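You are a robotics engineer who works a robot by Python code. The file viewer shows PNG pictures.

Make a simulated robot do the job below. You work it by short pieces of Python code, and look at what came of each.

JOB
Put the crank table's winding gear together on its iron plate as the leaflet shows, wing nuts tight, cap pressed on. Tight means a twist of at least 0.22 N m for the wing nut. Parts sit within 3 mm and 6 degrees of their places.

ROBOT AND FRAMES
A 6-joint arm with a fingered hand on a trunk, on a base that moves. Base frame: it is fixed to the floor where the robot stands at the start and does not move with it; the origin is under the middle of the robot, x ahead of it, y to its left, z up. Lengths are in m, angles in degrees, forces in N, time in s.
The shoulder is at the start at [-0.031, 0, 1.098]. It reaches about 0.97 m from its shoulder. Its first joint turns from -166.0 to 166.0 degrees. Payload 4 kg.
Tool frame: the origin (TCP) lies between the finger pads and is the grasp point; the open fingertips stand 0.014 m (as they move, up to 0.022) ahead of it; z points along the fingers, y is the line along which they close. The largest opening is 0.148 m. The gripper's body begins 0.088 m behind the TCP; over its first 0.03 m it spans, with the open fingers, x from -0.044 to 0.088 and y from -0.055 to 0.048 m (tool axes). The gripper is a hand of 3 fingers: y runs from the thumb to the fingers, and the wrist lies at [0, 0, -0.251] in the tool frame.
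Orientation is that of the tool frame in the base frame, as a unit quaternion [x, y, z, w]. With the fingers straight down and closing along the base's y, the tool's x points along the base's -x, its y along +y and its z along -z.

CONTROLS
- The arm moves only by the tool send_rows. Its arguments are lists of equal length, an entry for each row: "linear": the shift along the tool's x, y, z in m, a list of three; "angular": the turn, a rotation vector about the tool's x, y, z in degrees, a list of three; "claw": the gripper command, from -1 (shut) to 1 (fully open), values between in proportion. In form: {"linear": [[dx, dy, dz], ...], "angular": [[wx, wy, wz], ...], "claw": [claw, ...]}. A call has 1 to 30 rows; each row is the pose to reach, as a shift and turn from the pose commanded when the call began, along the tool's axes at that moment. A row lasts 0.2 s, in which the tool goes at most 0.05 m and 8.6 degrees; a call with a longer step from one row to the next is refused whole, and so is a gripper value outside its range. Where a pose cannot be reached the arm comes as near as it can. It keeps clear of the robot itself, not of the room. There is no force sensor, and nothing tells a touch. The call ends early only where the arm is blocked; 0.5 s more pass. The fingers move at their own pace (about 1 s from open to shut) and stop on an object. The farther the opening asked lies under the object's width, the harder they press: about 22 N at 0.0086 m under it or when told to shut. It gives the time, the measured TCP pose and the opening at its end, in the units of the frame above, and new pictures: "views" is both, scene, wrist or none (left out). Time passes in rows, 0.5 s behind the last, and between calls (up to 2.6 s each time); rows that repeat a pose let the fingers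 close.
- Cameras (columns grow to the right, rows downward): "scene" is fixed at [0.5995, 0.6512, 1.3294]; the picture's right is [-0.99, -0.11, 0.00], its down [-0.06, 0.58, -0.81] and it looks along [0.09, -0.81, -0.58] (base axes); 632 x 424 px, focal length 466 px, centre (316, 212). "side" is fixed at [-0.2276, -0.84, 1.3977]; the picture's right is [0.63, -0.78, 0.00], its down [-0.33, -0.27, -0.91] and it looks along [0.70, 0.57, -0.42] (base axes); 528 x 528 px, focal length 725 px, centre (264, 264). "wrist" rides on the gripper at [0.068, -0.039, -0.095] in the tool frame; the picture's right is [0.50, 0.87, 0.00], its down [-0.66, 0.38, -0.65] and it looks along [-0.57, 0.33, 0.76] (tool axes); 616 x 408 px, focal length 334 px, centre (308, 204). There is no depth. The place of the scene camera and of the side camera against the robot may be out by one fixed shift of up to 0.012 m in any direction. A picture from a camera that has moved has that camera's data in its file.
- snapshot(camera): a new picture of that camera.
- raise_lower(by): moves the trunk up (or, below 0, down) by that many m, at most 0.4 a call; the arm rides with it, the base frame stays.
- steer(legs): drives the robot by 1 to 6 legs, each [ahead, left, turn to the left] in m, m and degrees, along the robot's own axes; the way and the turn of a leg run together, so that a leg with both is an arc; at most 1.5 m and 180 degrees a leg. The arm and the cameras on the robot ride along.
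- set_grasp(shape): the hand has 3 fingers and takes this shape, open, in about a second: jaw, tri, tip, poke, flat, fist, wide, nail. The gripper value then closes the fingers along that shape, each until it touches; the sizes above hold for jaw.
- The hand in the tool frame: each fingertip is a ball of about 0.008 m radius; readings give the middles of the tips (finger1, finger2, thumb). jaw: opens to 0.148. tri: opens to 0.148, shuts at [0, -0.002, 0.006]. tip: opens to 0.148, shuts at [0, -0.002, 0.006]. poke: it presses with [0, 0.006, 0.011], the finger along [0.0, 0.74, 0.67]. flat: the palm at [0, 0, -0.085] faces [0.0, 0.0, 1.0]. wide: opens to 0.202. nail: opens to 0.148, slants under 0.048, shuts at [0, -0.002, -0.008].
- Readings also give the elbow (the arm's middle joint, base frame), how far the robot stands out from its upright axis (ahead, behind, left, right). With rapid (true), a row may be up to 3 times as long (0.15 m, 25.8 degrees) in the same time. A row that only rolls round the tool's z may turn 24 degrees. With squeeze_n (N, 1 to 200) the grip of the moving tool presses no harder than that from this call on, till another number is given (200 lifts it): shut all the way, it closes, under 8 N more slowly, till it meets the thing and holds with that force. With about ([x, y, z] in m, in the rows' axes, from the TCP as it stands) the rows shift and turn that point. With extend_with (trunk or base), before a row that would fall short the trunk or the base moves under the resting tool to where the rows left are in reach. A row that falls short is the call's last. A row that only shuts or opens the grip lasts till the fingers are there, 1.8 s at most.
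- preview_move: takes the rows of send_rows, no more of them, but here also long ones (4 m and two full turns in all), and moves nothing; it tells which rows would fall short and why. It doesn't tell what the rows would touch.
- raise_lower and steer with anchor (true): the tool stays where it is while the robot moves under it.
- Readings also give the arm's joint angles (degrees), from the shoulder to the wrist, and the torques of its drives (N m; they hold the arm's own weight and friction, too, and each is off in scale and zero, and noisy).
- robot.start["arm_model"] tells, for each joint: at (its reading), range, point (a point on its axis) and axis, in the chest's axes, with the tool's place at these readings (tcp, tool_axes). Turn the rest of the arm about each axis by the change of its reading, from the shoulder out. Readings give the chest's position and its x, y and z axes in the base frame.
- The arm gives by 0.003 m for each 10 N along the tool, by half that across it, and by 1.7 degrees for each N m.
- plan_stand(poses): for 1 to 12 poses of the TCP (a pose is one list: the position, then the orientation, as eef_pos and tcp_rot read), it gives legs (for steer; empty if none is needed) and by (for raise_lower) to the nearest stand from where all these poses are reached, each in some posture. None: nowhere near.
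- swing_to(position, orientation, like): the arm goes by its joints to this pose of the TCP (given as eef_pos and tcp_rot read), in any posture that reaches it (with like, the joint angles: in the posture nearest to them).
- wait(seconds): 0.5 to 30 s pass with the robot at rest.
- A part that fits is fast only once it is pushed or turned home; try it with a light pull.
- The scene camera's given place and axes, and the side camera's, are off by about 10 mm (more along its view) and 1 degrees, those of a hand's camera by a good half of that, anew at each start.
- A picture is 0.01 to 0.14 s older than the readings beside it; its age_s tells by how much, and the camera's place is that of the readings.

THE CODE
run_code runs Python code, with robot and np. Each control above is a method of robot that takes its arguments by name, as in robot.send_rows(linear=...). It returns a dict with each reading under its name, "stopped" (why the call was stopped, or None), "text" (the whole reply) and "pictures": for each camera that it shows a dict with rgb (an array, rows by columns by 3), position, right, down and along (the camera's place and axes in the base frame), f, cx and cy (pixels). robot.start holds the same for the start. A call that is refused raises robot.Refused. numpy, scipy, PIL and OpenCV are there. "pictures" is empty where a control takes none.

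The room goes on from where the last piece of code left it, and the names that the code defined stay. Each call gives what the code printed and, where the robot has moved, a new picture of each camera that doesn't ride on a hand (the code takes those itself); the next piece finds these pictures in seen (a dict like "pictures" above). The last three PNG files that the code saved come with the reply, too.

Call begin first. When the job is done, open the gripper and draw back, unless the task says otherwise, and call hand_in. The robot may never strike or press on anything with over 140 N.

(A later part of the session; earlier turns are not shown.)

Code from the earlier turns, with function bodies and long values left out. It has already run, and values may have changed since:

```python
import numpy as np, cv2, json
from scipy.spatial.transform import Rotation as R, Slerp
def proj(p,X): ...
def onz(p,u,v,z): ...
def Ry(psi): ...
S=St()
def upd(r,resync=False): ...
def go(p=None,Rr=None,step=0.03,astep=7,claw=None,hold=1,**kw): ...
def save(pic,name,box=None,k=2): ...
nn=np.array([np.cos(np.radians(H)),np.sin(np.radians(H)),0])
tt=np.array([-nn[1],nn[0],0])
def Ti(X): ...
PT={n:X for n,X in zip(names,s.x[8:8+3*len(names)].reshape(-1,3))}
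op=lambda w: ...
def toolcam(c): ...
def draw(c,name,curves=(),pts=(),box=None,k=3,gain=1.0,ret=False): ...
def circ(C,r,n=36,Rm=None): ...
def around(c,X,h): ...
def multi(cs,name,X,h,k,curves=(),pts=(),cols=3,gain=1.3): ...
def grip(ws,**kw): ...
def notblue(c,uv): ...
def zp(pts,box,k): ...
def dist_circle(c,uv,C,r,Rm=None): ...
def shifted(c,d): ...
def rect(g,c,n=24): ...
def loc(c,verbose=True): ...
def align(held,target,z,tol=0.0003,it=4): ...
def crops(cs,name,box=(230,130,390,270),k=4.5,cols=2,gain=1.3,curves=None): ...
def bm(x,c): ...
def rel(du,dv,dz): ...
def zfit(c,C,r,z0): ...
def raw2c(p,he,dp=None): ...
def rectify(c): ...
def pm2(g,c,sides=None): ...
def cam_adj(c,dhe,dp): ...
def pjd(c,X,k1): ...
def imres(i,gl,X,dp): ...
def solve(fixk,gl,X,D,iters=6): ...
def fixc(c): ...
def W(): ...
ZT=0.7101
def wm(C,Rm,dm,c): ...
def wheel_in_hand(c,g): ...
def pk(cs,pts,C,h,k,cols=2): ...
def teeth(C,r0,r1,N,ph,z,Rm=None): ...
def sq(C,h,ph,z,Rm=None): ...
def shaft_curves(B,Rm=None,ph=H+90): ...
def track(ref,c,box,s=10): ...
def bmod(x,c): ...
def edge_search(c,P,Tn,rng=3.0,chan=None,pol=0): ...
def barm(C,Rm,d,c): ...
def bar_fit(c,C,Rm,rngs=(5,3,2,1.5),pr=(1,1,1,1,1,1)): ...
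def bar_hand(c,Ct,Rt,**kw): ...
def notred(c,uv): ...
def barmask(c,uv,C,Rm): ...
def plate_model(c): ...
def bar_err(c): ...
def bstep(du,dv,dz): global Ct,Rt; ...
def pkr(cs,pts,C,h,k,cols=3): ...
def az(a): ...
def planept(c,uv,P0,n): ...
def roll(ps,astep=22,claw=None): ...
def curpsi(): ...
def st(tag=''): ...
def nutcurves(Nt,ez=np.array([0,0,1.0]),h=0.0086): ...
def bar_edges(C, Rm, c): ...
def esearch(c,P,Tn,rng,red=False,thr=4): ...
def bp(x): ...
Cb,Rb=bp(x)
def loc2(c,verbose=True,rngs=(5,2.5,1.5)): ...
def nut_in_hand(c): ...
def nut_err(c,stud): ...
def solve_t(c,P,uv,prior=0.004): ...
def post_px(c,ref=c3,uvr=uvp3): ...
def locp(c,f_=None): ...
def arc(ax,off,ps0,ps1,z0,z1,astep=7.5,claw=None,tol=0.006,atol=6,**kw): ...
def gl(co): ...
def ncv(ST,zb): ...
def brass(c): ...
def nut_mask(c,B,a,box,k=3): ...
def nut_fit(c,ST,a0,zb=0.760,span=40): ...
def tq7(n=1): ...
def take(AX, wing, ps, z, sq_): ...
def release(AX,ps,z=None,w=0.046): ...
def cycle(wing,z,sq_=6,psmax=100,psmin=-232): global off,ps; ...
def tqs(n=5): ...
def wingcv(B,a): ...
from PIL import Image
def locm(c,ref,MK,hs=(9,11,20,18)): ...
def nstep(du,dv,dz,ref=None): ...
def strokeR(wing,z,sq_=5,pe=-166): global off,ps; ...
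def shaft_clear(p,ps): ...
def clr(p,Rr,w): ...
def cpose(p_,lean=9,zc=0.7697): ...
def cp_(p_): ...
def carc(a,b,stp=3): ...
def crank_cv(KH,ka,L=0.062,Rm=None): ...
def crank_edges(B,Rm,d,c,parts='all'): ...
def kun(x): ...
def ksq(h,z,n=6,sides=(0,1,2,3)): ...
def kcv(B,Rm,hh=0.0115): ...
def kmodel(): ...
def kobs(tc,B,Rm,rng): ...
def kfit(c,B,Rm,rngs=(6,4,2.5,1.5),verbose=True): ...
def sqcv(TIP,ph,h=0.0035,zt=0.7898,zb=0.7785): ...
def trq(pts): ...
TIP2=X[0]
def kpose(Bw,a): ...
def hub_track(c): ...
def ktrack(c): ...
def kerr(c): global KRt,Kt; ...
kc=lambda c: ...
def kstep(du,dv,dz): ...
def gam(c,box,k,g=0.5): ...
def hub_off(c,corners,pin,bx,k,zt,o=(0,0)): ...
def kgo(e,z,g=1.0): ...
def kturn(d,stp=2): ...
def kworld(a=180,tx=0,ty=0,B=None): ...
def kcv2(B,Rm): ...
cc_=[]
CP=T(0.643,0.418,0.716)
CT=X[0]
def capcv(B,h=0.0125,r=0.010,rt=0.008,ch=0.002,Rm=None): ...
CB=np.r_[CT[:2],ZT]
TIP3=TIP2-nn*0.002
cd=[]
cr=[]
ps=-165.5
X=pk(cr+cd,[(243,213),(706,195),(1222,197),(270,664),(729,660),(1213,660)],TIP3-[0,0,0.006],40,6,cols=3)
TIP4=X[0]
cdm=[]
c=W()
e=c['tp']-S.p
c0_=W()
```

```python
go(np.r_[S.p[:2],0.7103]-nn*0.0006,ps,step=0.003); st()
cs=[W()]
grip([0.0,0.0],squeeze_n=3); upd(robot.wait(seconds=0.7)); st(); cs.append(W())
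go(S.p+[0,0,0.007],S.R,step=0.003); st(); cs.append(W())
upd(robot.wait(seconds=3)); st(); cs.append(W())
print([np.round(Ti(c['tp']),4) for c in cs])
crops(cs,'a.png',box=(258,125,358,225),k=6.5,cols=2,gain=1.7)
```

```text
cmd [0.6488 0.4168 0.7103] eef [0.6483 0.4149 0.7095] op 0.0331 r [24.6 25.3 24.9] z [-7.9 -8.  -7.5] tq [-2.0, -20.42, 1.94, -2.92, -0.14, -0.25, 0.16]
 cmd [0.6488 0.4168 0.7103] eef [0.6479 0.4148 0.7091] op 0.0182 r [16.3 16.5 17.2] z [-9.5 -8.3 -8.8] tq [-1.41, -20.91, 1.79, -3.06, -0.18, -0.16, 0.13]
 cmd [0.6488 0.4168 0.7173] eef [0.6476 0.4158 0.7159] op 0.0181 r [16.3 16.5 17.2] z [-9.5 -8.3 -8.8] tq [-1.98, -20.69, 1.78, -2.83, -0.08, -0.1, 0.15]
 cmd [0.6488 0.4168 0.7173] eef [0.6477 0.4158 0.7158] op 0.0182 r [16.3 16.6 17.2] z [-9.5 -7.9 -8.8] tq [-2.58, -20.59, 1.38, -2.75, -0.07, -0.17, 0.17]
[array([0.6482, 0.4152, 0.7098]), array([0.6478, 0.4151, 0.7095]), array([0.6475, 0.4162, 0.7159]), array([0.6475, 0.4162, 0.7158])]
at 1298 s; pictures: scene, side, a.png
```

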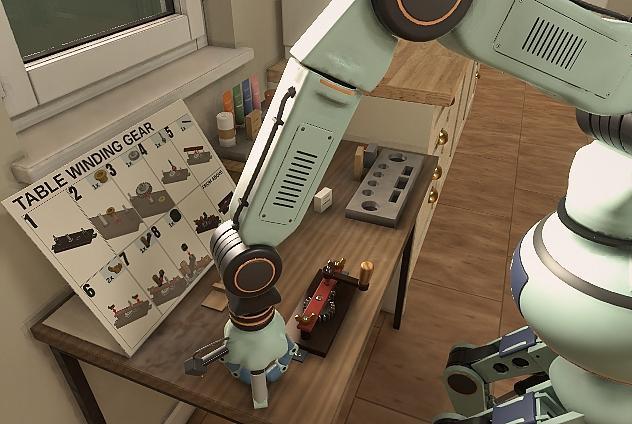

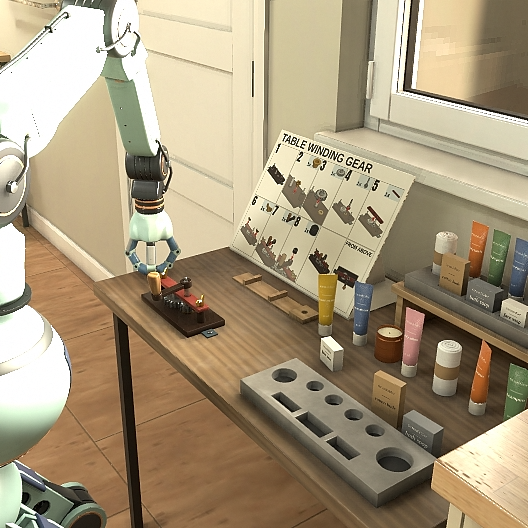

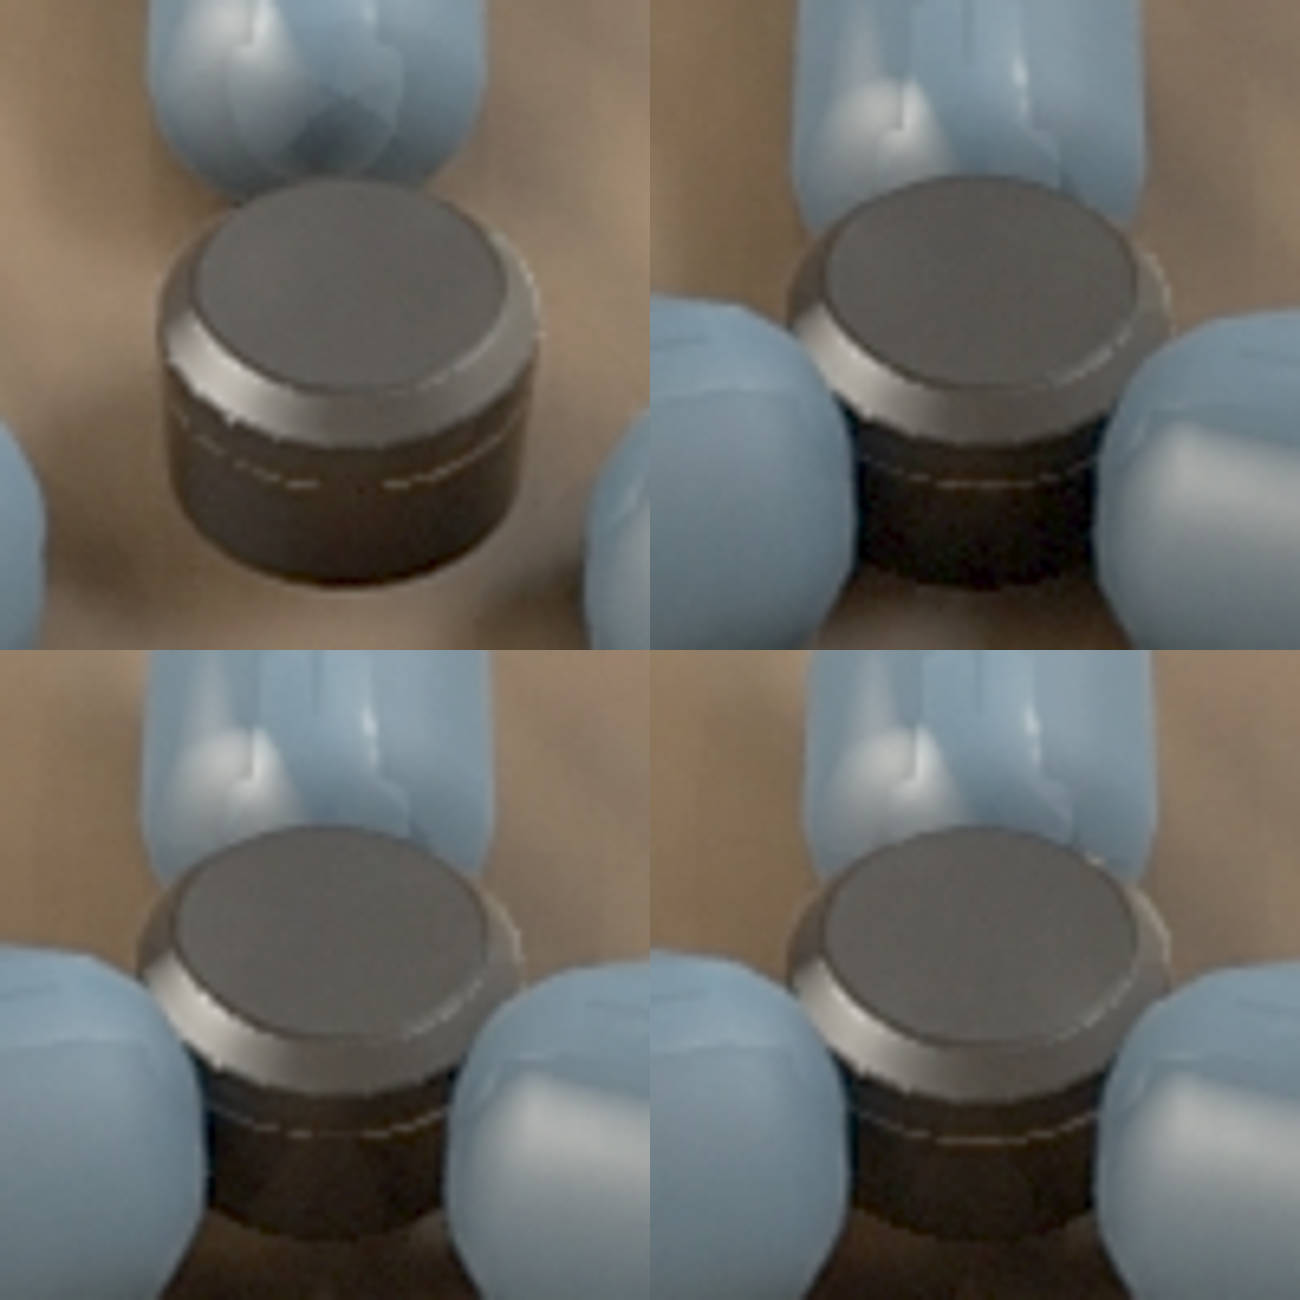

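```python
ccap=cs[-1]; tc=toolcam(ccap)
uv=zp([(331,283)],(258,125,358,225),6.5)[0]
for zt in (-0.0125,-0.013,-0.0135): print(zt,onz(tc,uv[0],uv[1],zt)*1e3)
Ct0=onz(tc,uv[0],uv[1],-0.0131); Cbt=Ct0+[0,0,0.0128]
FLIP=R.from_euler('x',180,degrees=True)
im0=draw(tc,None,capcv(Cbt,0.0128,0.010,0.008,0.002,FLIP),box=(258,125,358,245),k=4.8,gain=1.7,ret=True)
go(S.p+[0,0,0.02],S.R,step=0.008,hold=0)
go(np.r_[S.p[:2],0.86],ps,step=0.03,hold=0)
tg=TIP4-Ry(ps).apply(np.r_[Cbt[:2],0])+nn*0.0014+tt*0.0012
go(np.r_[tg[:2],0.86],ps,step=0.03,hold=0)
go(np.r_[tg[:2],0.815],ps,step=0.012,hold=2); c=W(); st()
MKc=np.array([TIP4,TIP4+az(60)*0.011-[0,0,0.018],np.r_[(TIP4+nn*0.001+az(60)*0.005)[:2],0.757],PT['post']+[0,0,0.0005]])
def cap_err(c,ref,MK,hs):
    d,q=track(ccap,c,(282,150,336,196),s=8); tc=toolcam(c); uv=proj(tc,Ct0[None])[0]+d
    B=onz(tc,uv[0],uv[1],Ct0[2])+[0,0,0.0128]
    cm=locm(c,ref,MK,hs); e=cm['tp']+cm['tR'].apply(B)-TIP4
    print('   cap px',d,q,'bottom-tip',np.round(np.array([e@nn,e@tt,e[2]])*1e3,1),S.last['opening'],S.last['joint torques'][1])
    return cm,e,d
print([proj(cdm[0],MKc)])
cm,e,d=cap_err(c,cdm[0],MKc[:3],(9,16,14))
im1=draw(cm,None,[circ(TIP4,0.0016)],box=(258,125,358,305),k=4.8,gain=1.7,ret=True)
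im0=np.asarray(im0); im1=np.asarray(im1); im0=np.pad(im0,((0,im1.shape[0]-im0.shape[0]),(0,0),(0,0)))
Image.fromarray(np.hstack([im0,im1])).save('a.png')
```

```text
-0.0125 [ -0.643   -0.1385 -12.5   ]
-0.013 [ -0.1812  -0.405  -13.    ]
-0.0135 [  0.2805  -0.6716 -13.5   ]
 cmd [0.6179 0.217  0.815 ] eef [0.6165 0.2148 0.8152] op 0.0181 r [15.9 16.3 17.2] z [-9.2 -7.6 -8.8] tq [-0.75, -15.47, 1.82, -1.77, -0.19, -0.14, 0.3]
[array([[308.0833, 227.5833],
       [307.5291, 274.732 ],
       [305.6567, 287.8212],
       [347.4363, 350.5028]])]
   locm q [0.92, 0.93, 0.99] res [ 0.2  0.1 -0.3 -0.   0.1  0. ] tp [0.6158 0.2157 0.8143] read [0.6161 0.216  0.8153]
   cap px [-0.6 -0.3] 0.82 bottom-tip [-0.6 -0.3 17. ] 0.0181 -15.47
at 1303 s; pictures: scene, side, a.png
```

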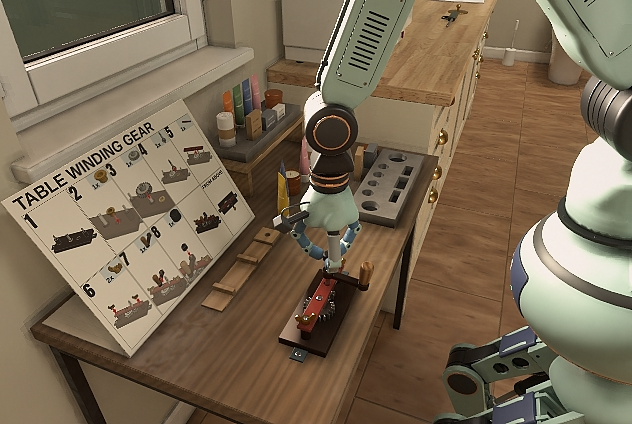

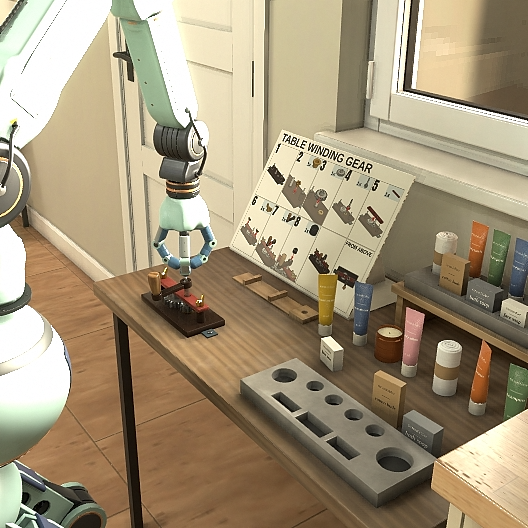

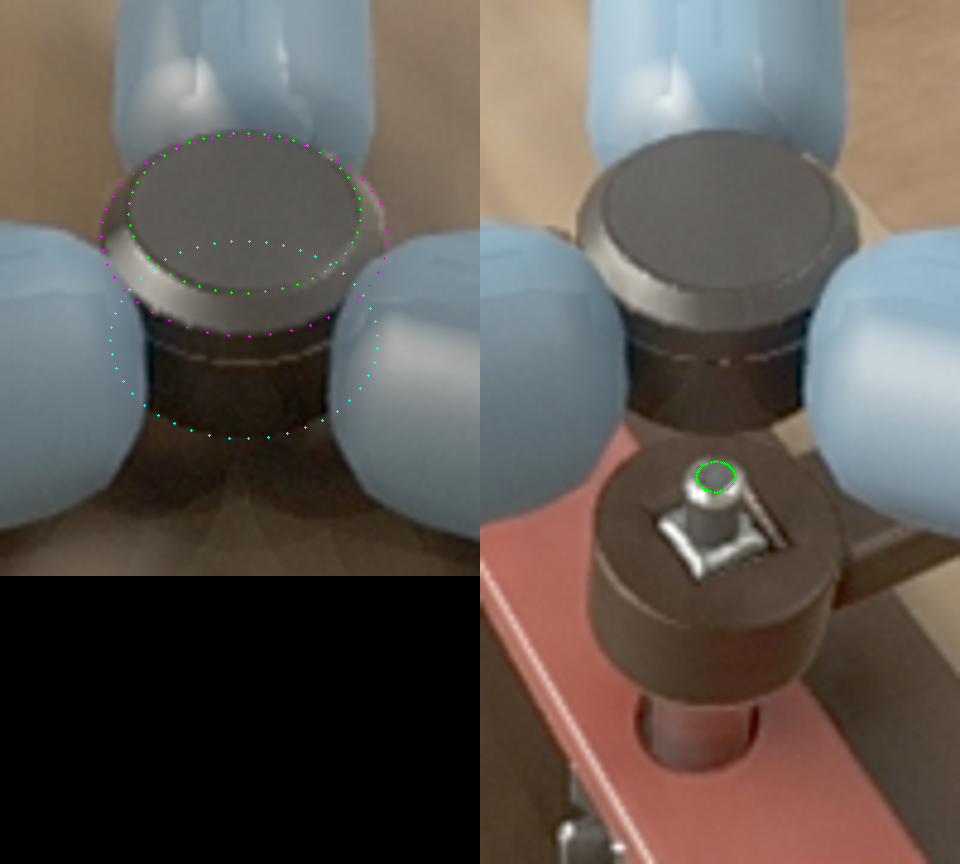

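```python
cs=[]
def cstep(du,dv,dz):
    go(S.p+nn*du*1e-3+tt*dv*1e-3+np.array([0,0,dz*1e-3]),S.R,step=0.005,hold=1)
    cm,e,d=cap_err(W(),cdm[1],MKc[1:],(16,14,16)); cs.append(cm); return e,d
e,d=cstep(0.4,0.2,-13.5)
e,d=cstep(-(e@nn)*800,-(e@tt)*800,-2.2)
crops(cs,'a.png',box=(258,125,358,285),k=5.5,cols=2,gain=1.8,curves=lambda c:[circ(TIP4,0.0016)])
```

```text
locm q [0.95, 0.98, 0.96] res [ 0.2 -0.  -0.  -0.  -0.2  0.1] tp [0.6171 0.2158 0.8015] read [0.6184 0.2171 0.8006]
   cap px [-0.6 -0.3] 0.81 bottom-tip [ 0.7 -0.2  4.2] 0.0181 -16.13
   locm q [0.97, 0.98, 0.91] res [ 0.1  0.  -0.1  0.2 -0.1 -0.1] tp [0.6169 0.2159 0.8   ] read [0.6165 0.2143 0.8005]
   cap px [-0.6 -0.3] 0.81 bottom-tip [ 0.5 -0.1  2.7] 0.0181 -15.83
at 1305 s; pictures: scene, side, a.png
```

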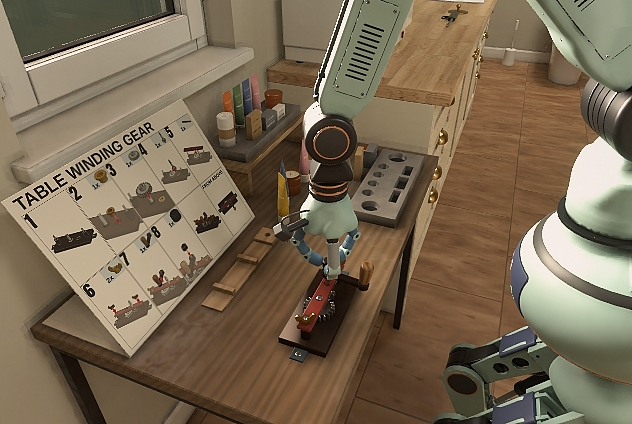

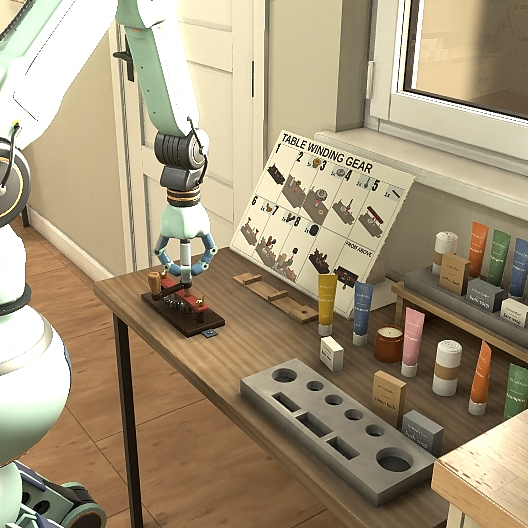

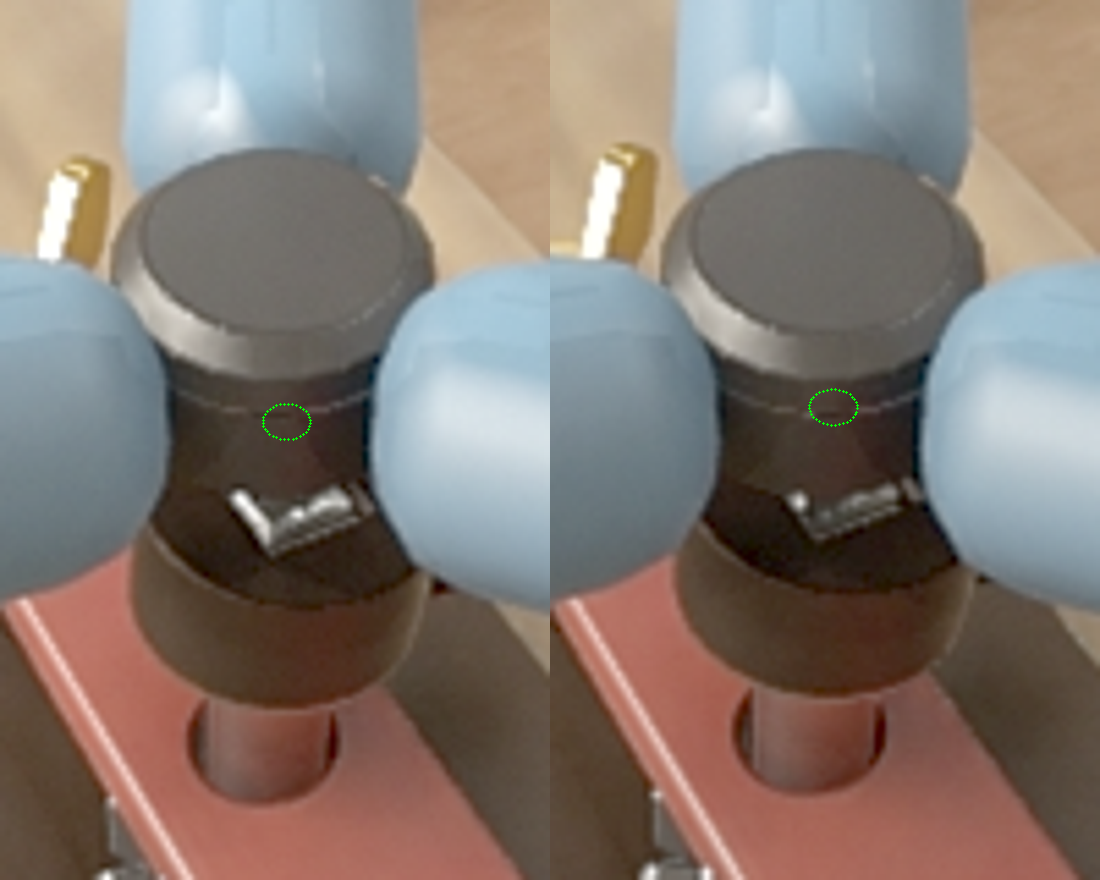

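```python
cs=[]
e,d=cstep(-0.5,0.3,-2.0); d0=d
for i in range(4):
    e,d=cstep(0,0,-1.7)
    if np.linalg.norm(d-d0)>1.3 or e[2]<-0.0058: break
crops(cs,'a.png',box=(258,125,358,265),k=3.7,cols=4,gain=1.8)
```

```text
locm q [0.94, 0.99, 0.97] res [ 0.   0.1  0.1  0.2 -0.1 -0.2] tp [0.6166 0.217  0.7985] read [0.6178 0.2172 0.7977]
   cap px [-0.6 -0.3] 0.81 bottom-tip [0.2 1.  1.2] 0.0181 -16.16
   locm q [np.float32(0.8977916), 0.97, 0.93] res [ 0.3 -0.1  0.1  0.4 -0.4 -0.2] tp [0.6167 0.2171 0.7968] read [0.6181 0.2166 0.7943]
   cap px [-1.4 -1. ] 0.74 bottom-tip [ 0.4  0.7 -0.5] 0.0171 -16.52
   locm q [np.float32(0.6881229), np.float32(0.9640017), 0.88] res [ 0.4  0.7 -0.4 -0.4] tp [0.6169 0.2164 0.7948] read [0.6177 0.2164 0.7938]
   cap px [-2.2 -0.2] 0.57 bottom-tip [ 1.   0.2 -2.5] 0.0159 -16.02
at 1307 s; pictures: scene, side, a.png
```

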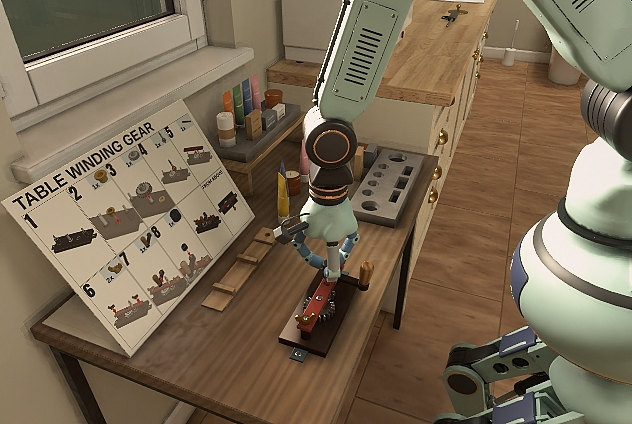

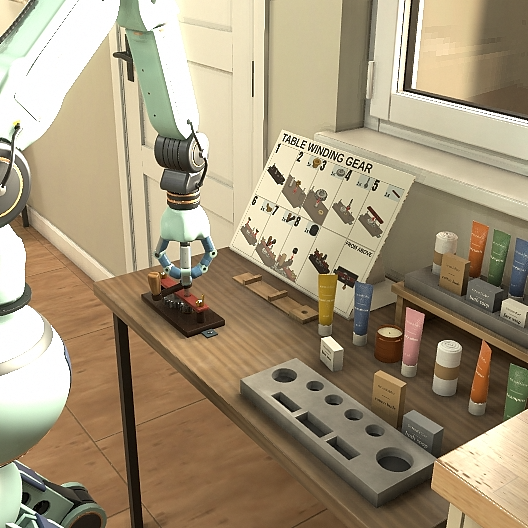

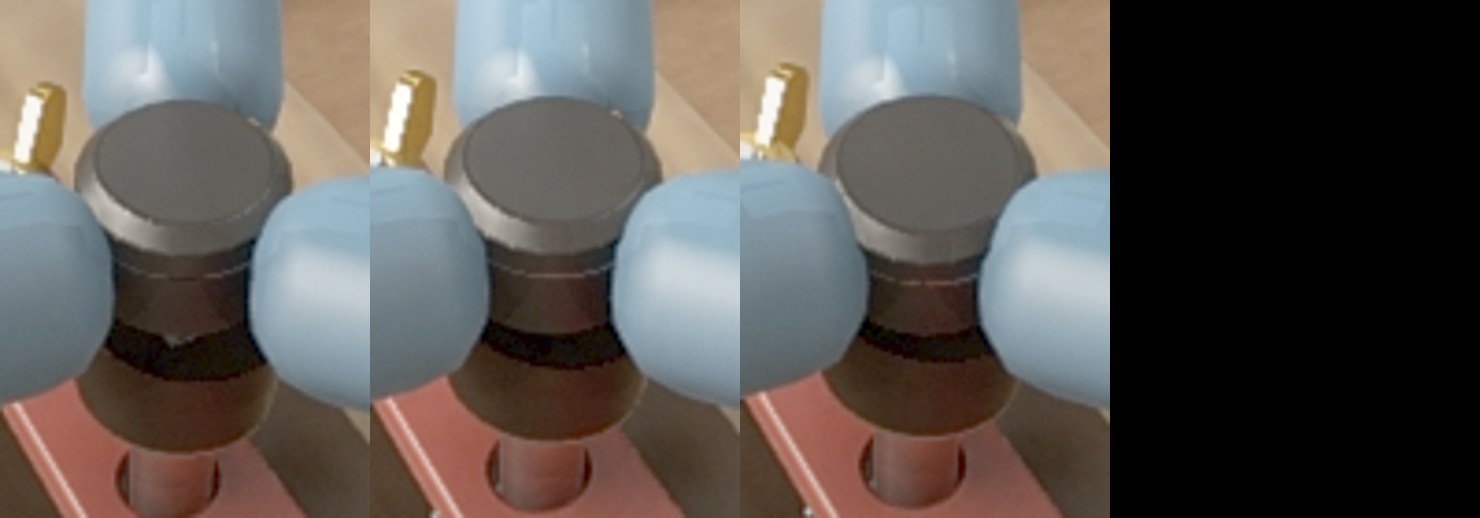

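```python
st()
c=W()
save(c,'w.png',None,2)
print(len(cs))
```

```text
cmd [0.6173 0.2176 0.7939] eef [0.6172 0.2154 0.7937] op 0.0159 r [13.8 13.6 15.8] z [ -9.1 -10.   -9.2] tq [-1.29, -16.02, 1.49, -2.0, -0.28, -0.3, 0.24]
3
at 1307 s; pictures: w.png
```

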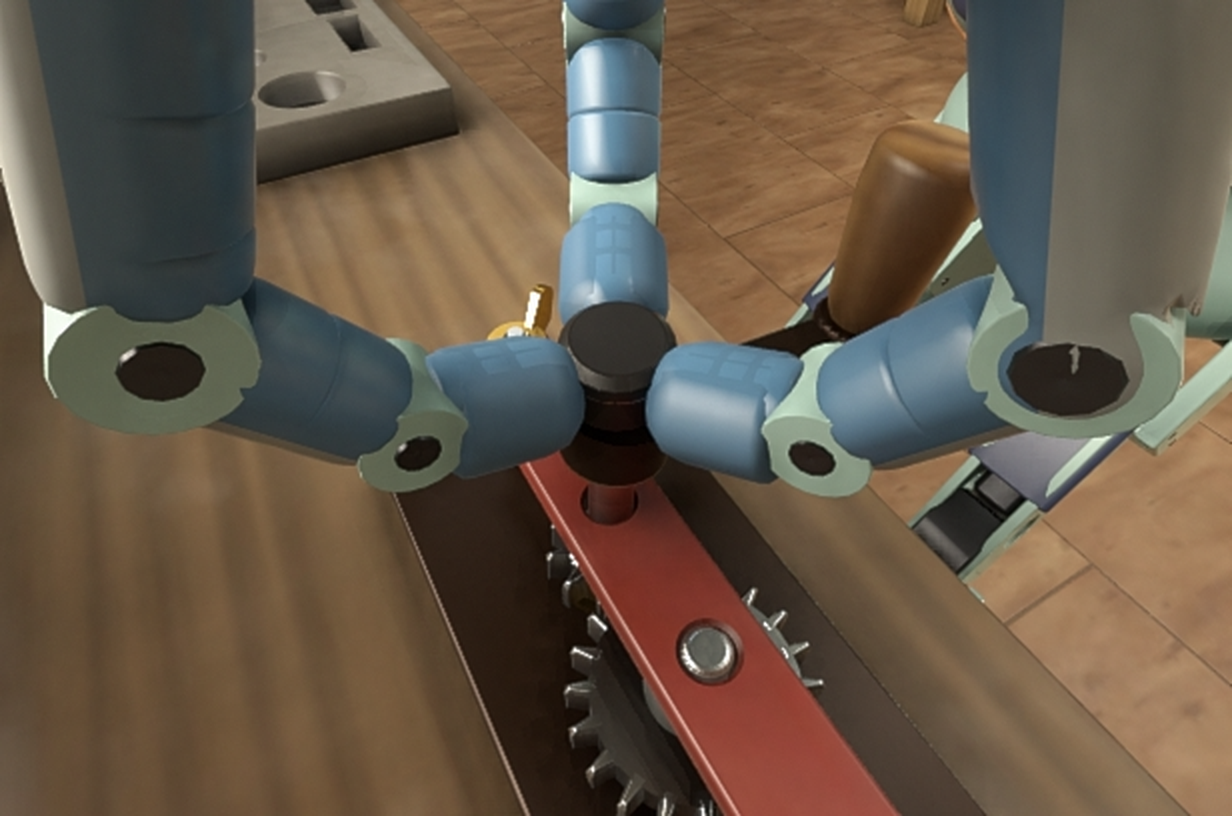

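```python
crops([ccap]+cs,'a.png',box=(255,135,365,265),k=6,cols=2,gain=1.8)
for k in ('side','scene'):
    c=robot.snapshot(camera=k)['pictures'][k]
    uv=proj(c,TIP4[None])[0]; print(k,uv)
    im=Image.fromarray(c['rgb']).crop((int(uv[0])-40,int(uv[1])-40,int(uv[0])+40,int(uv[1])+40)).resize((800,800),Image.BICUBIC); im.save(k+'.png')
```

```text
side [195.8915 273.719 ]
scene [325.0191 255.9503]
at 1307 s; pictures: a.png, side.png, scene.png
```

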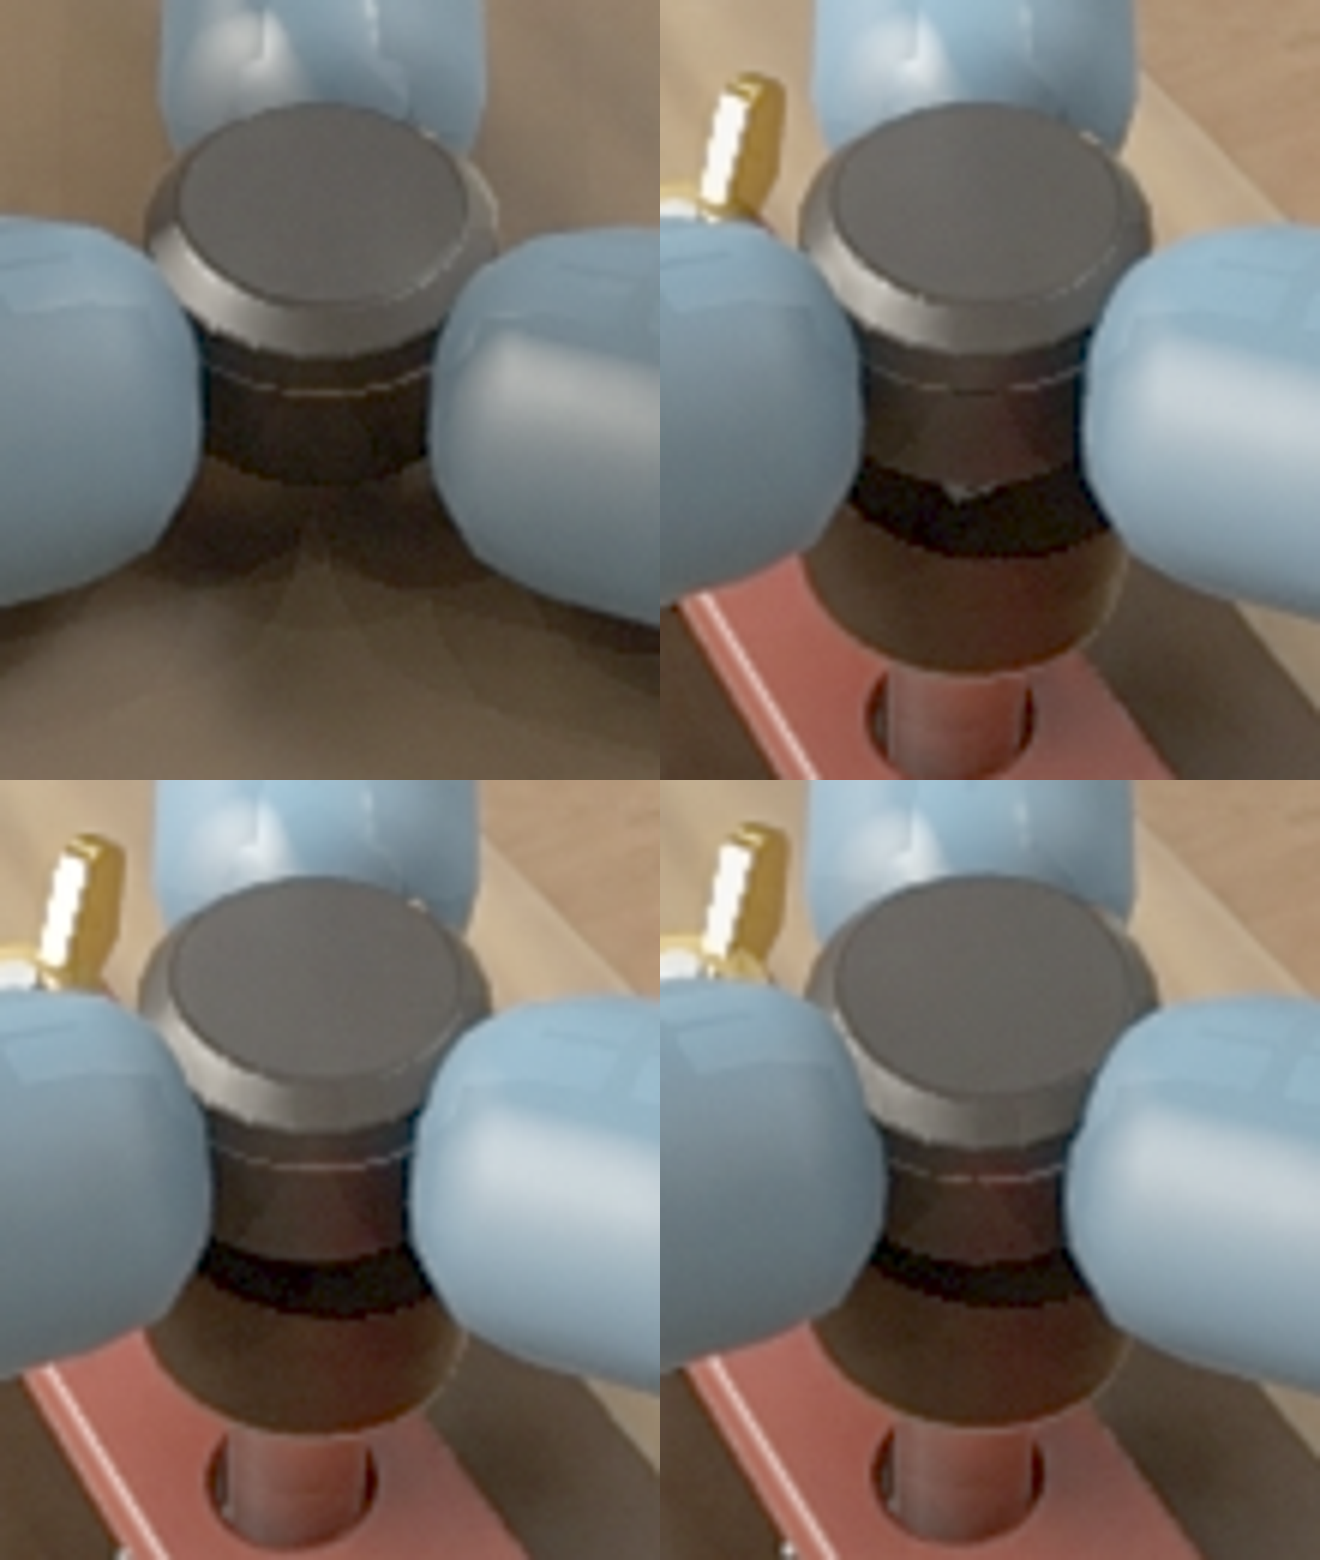

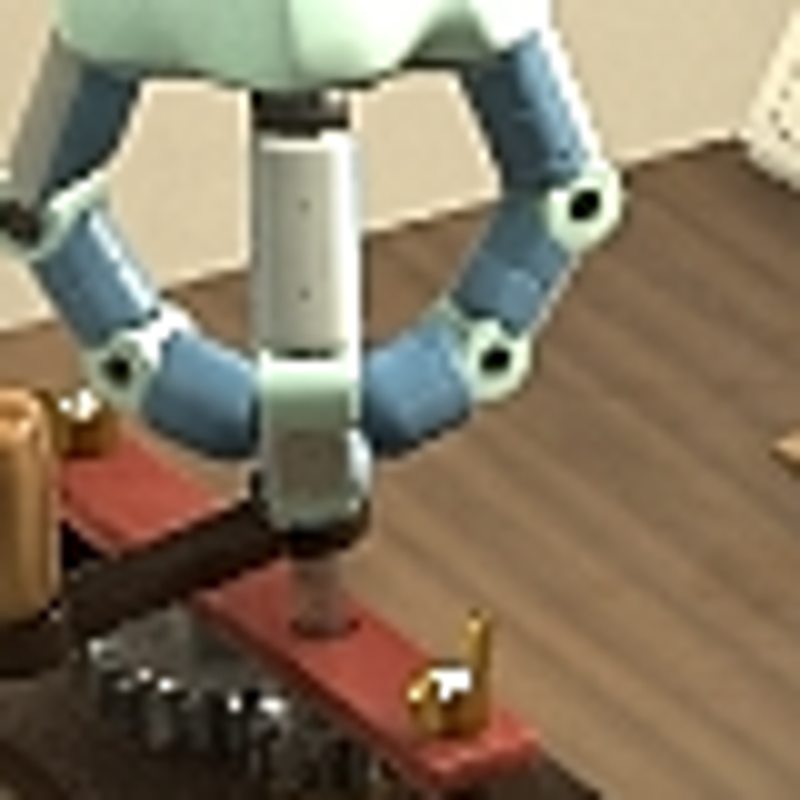

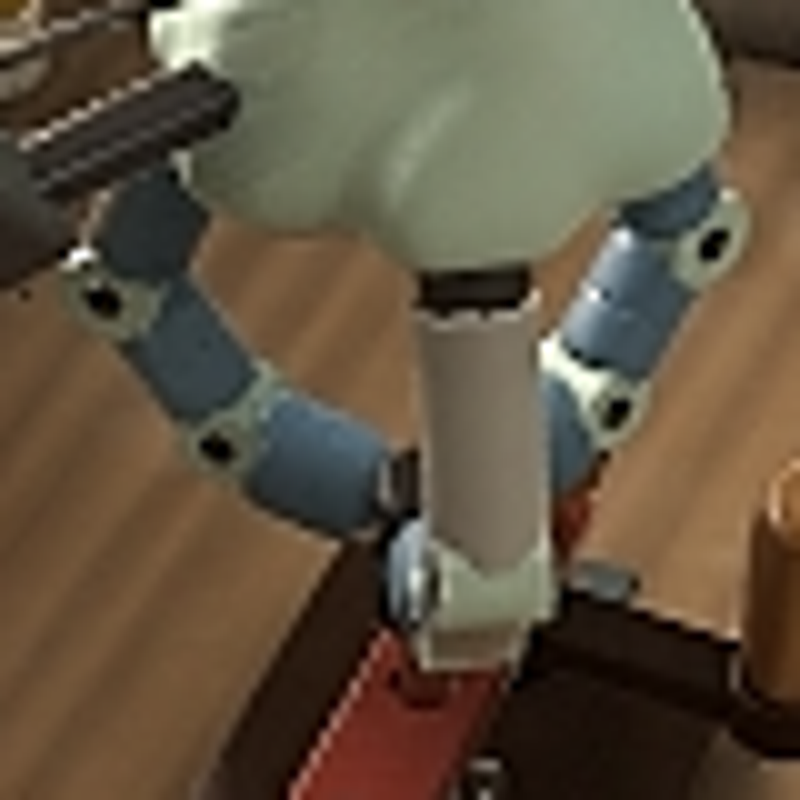

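```python
print({k:(np.round(v,4) if not isinstance(v,(str,dict)) and v is not None else '') for k,v in S.last.items() if k not in('pictures','text')})
print(cs[0].keys())
def cir(C,r,n=48):
    a=np.linspace(0,2*np.pi,n,endpoint=False); return C+np.c_[r*np.cos(a),r*np.sin(a),np.zeros(n)]
ax=np.array([TIP4+[0,0,-z] for z in np.arange(0,0.041,0.001)])
crops(cs,'a.png',box=(265,140,355,270),k=7,cols=3,gain=1.8,curves=lambda c:[cir(TIP4,0.0024),ax,cir(TIP4*[1,1,0]+[0,0,0.7577],0.004),cir(TIP4*[1,1,0]+[0,0,0.7905],0.011)])
print(Ct0, Ti(TIP4))
```

```text
{'stopped': '', 'time_s': np.float64(1306.7), 'eef_pos': array([0.6523, 0.0426, 0.7937]), 'tcp_rot': array([ 0.991,  0.131, -0.003, -0.001]), 'opening': np.float64(0.0159), 'shape': '', 'fingertips': array([[ 0.012 ,  0.0068, -0.0091],
       [-0.0117,  0.0069, -0.01  ],
       [ 0.0001, -0.0158, -0.0092]]), 'joint angles': array([-17.6,  31.2,   0. , 122.9,  -8.7,  18. ,  85.3]), 'joint torques': array([ -1.29, -16.02,   1.49,  -2.  ,  -0.28,  -0.3 ,   0.24]), 'elbow': array([0.5126, 0.0242, 1.3615]), "joints allow a turn about the tool's z of": array([  80., -260.]), 'trunk travel left (down, up)': array([-0.25 ,  0.067]), 'robot x, y, heading': array([  0.2788,   0.0187, -15.4   ]), 'stands out': array([0.425, 0.293, 0.357, 0.26 ]), 'chest position': array([0.217 , 0.0339, 1.1031]), 'chest axes': array([[ 0.9522, -0.2637, -0.1542],
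       [ 0.2669,  0.9637,  0.    ],
       [ 0.1486, -0.0411,  0.988 ]])}
dict_keys(['position', 'right', 'down', 'along', 'f', 'cx', 'cy', 'age_s', 'rgb', 'tp', 'tq', 'tips', 'cam', 'id', 'tR', 'cp', 'cR', 'position0'])
[-0.0001 -0.0005 -0.0131] [0.6162 0.2161 0.7976]
at 1307 s; pictures: a.png
```

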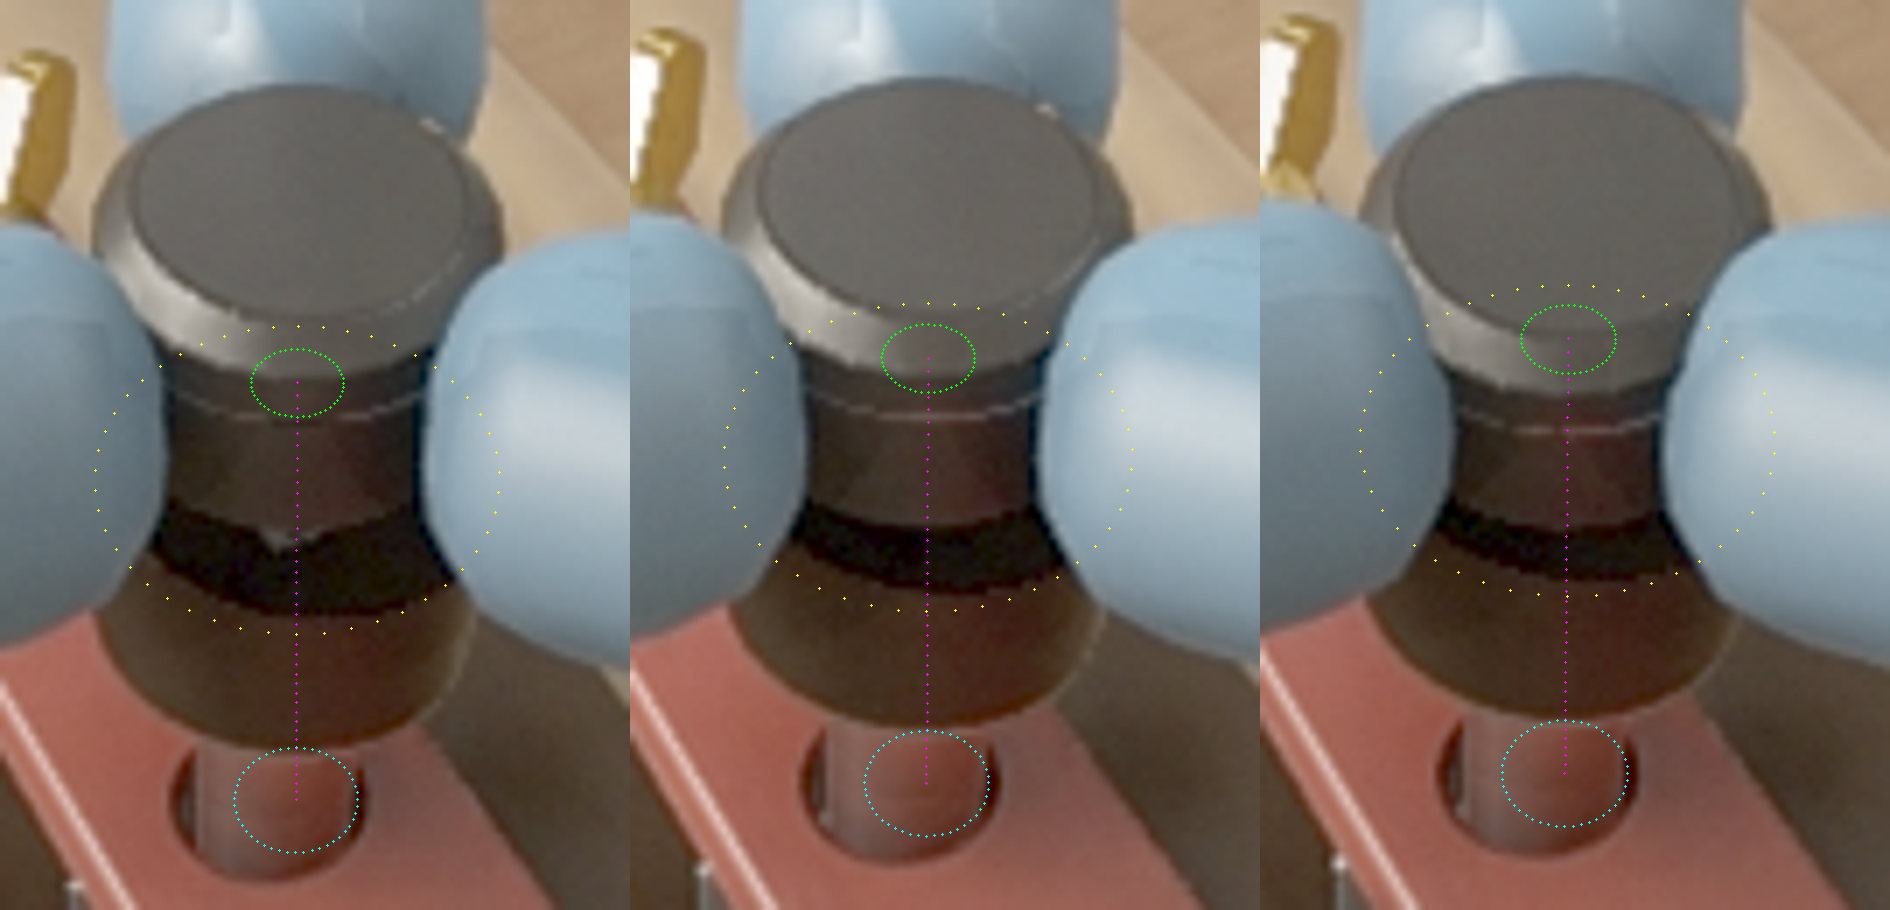

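```python
for c in [ccap]+cs: print(np.round(np.array(c['tips'])*1e3,1).tolist(), np.round(c['tq'],3) if c['tq'] is not None else None)
print(tqs(4))
cstep(0,0,2.0); st(); print(tqs(4))
crops(cs[-3:],'a.png',box=(265,140,355,270),k=7,cols=3,gain=1.8)
```

```text
[[14.3, 7.9, -9.5], [-15.1, 6.8, -7.9], [0.1, -17.2, -8.8]] [ 0.991  0.131 -0.003 -0.001]
[[16.1, 8.5, -7.9], [-15.8, 9.7, -7.5], [0.3, -19.4, -8.6]] [ 0.991  0.13  -0.003 -0.001]
[[16.1, 8.5, -7.9], [-15.8, 9.7, -7.5], [0.3, -19.4, -8.6]] [ 0.991  0.13  -0.003 -0.001]
[[16.1, 8.5, -7.9], [-15.8, 9.7, -7.5], [0.3, -19.4, -8.6]] [ 0.991  0.13  -0.003 -0.001]
[ -0.77 -16.23   1.78  -1.87  -0.18  -0.18   0.16]
   locm q [0.96, 0.99, 0.9] res [ 0.1  0.2  0.1  0.1 -0.2 -0.3] tp [0.6168 0.2165 0.7971] read [0.6175 0.2158 0.7966]
   cap px [-4.2 -1. ] 0.51 bottom-tip [ 1.2 -0.3 -0.2] 0.0146 -16.1
 cmd [0.6173 0.2176 0.7959] eef [0.6169 0.2162 0.7957] op 0.0146 r [13.8 12.9 15.3] z [-9.1 -9.4 -8.6] tq [-1.03, -16.1, 1.26, -1.72, -0.07, -0.14, 0.22]
[ -0.82 -16.38   1.31  -1.73  -0.12  -0.16   0.19]
at 1310 s; pictures: scene, side, a.png
```

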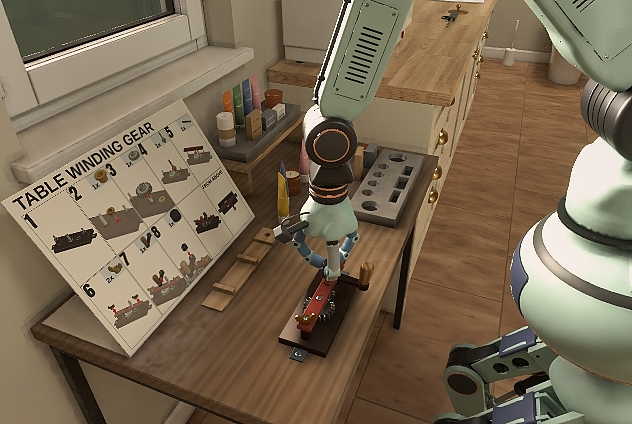

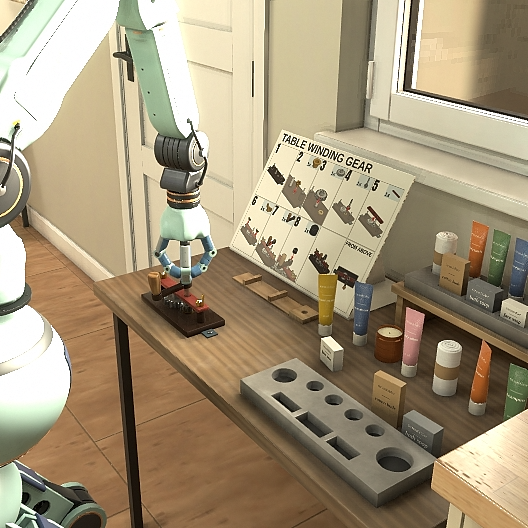

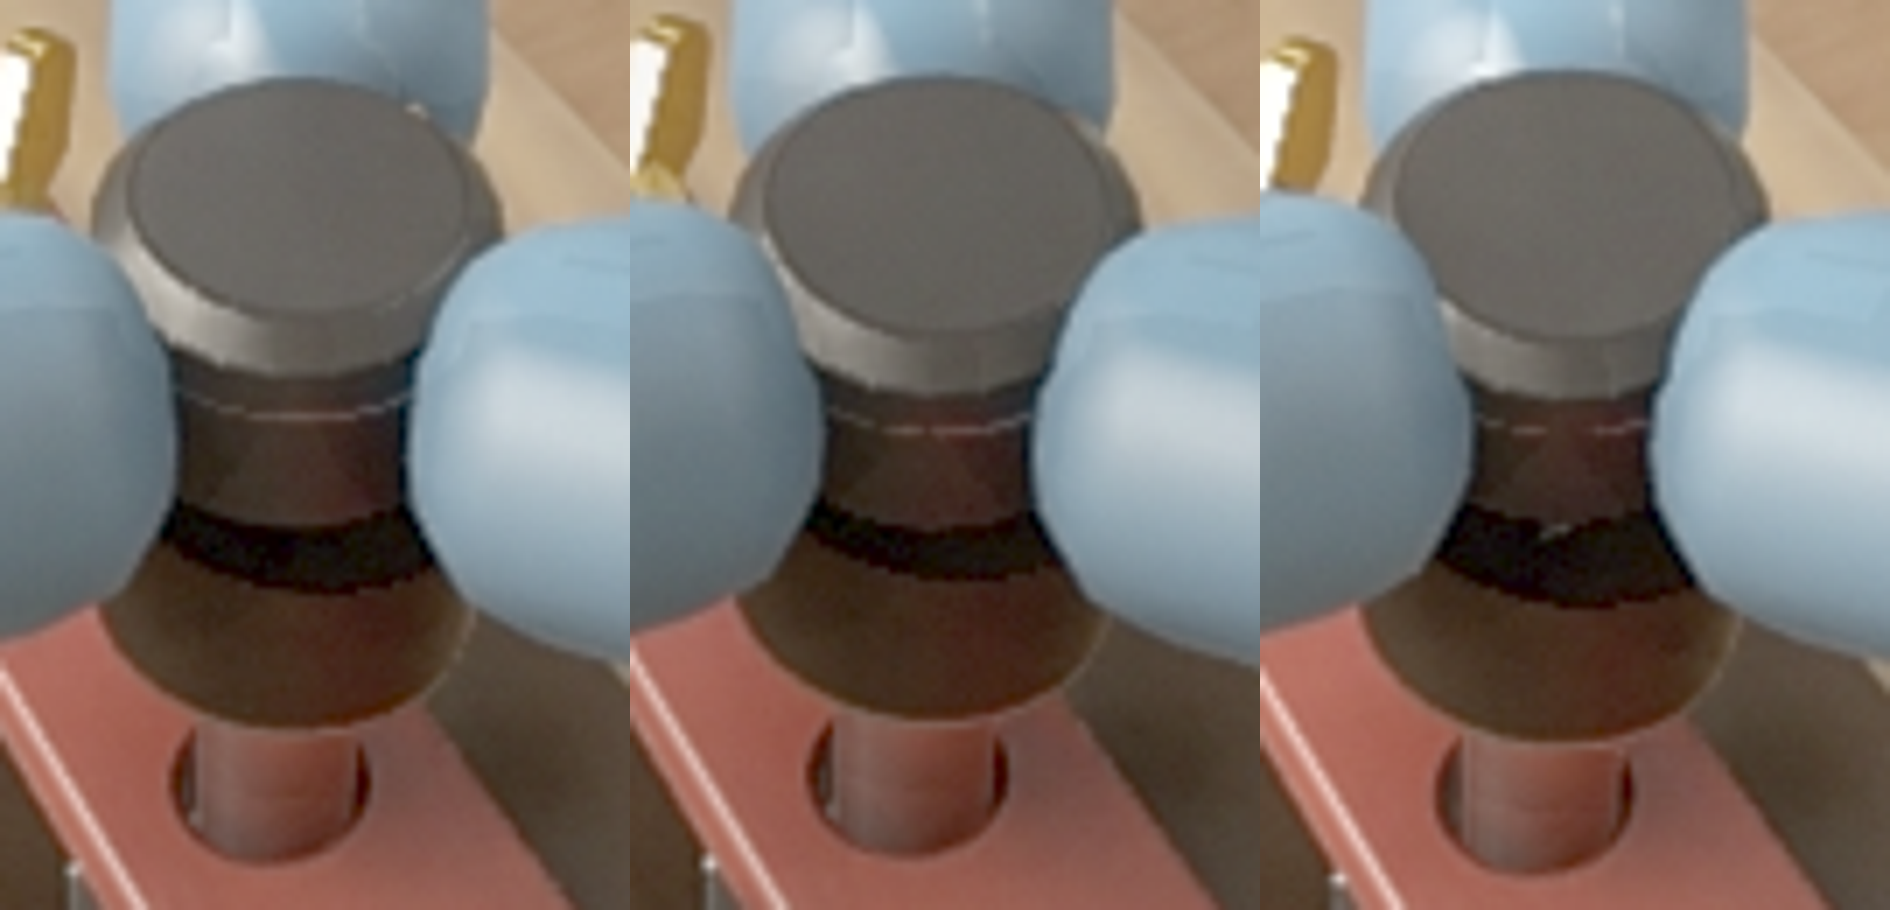

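```python
st()
upd(robot.wait(seconds=0.5)); st()
c=W(); cs.append(c)
crops(cs[-2:],'a.png',box=(245,120,375,270),k=7,cols=2,gain=2.0)
```

```text
cmd [0.6173 0.2176 0.7959] eef [0.617  0.2162 0.7957] op 0.0146 r [13.8 12.9 15.3] z [-9.1 -9.4 -8.6] tq [-0.13, -16.29, 1.23, -1.51, -0.18, -0.1, 0.18]
 cmd [0.6173 0.2176 0.7959] eef [0.617  0.2162 0.7956] op 0.0138 r [13.8 12.3 15.3] z [-9.1 -8.9 -8.6] tq [-0.75, -16.78, 1.6, -1.78, -0.22, -0.14, 0.22]
at 1311 s; pictures: scene, side, a.png
```

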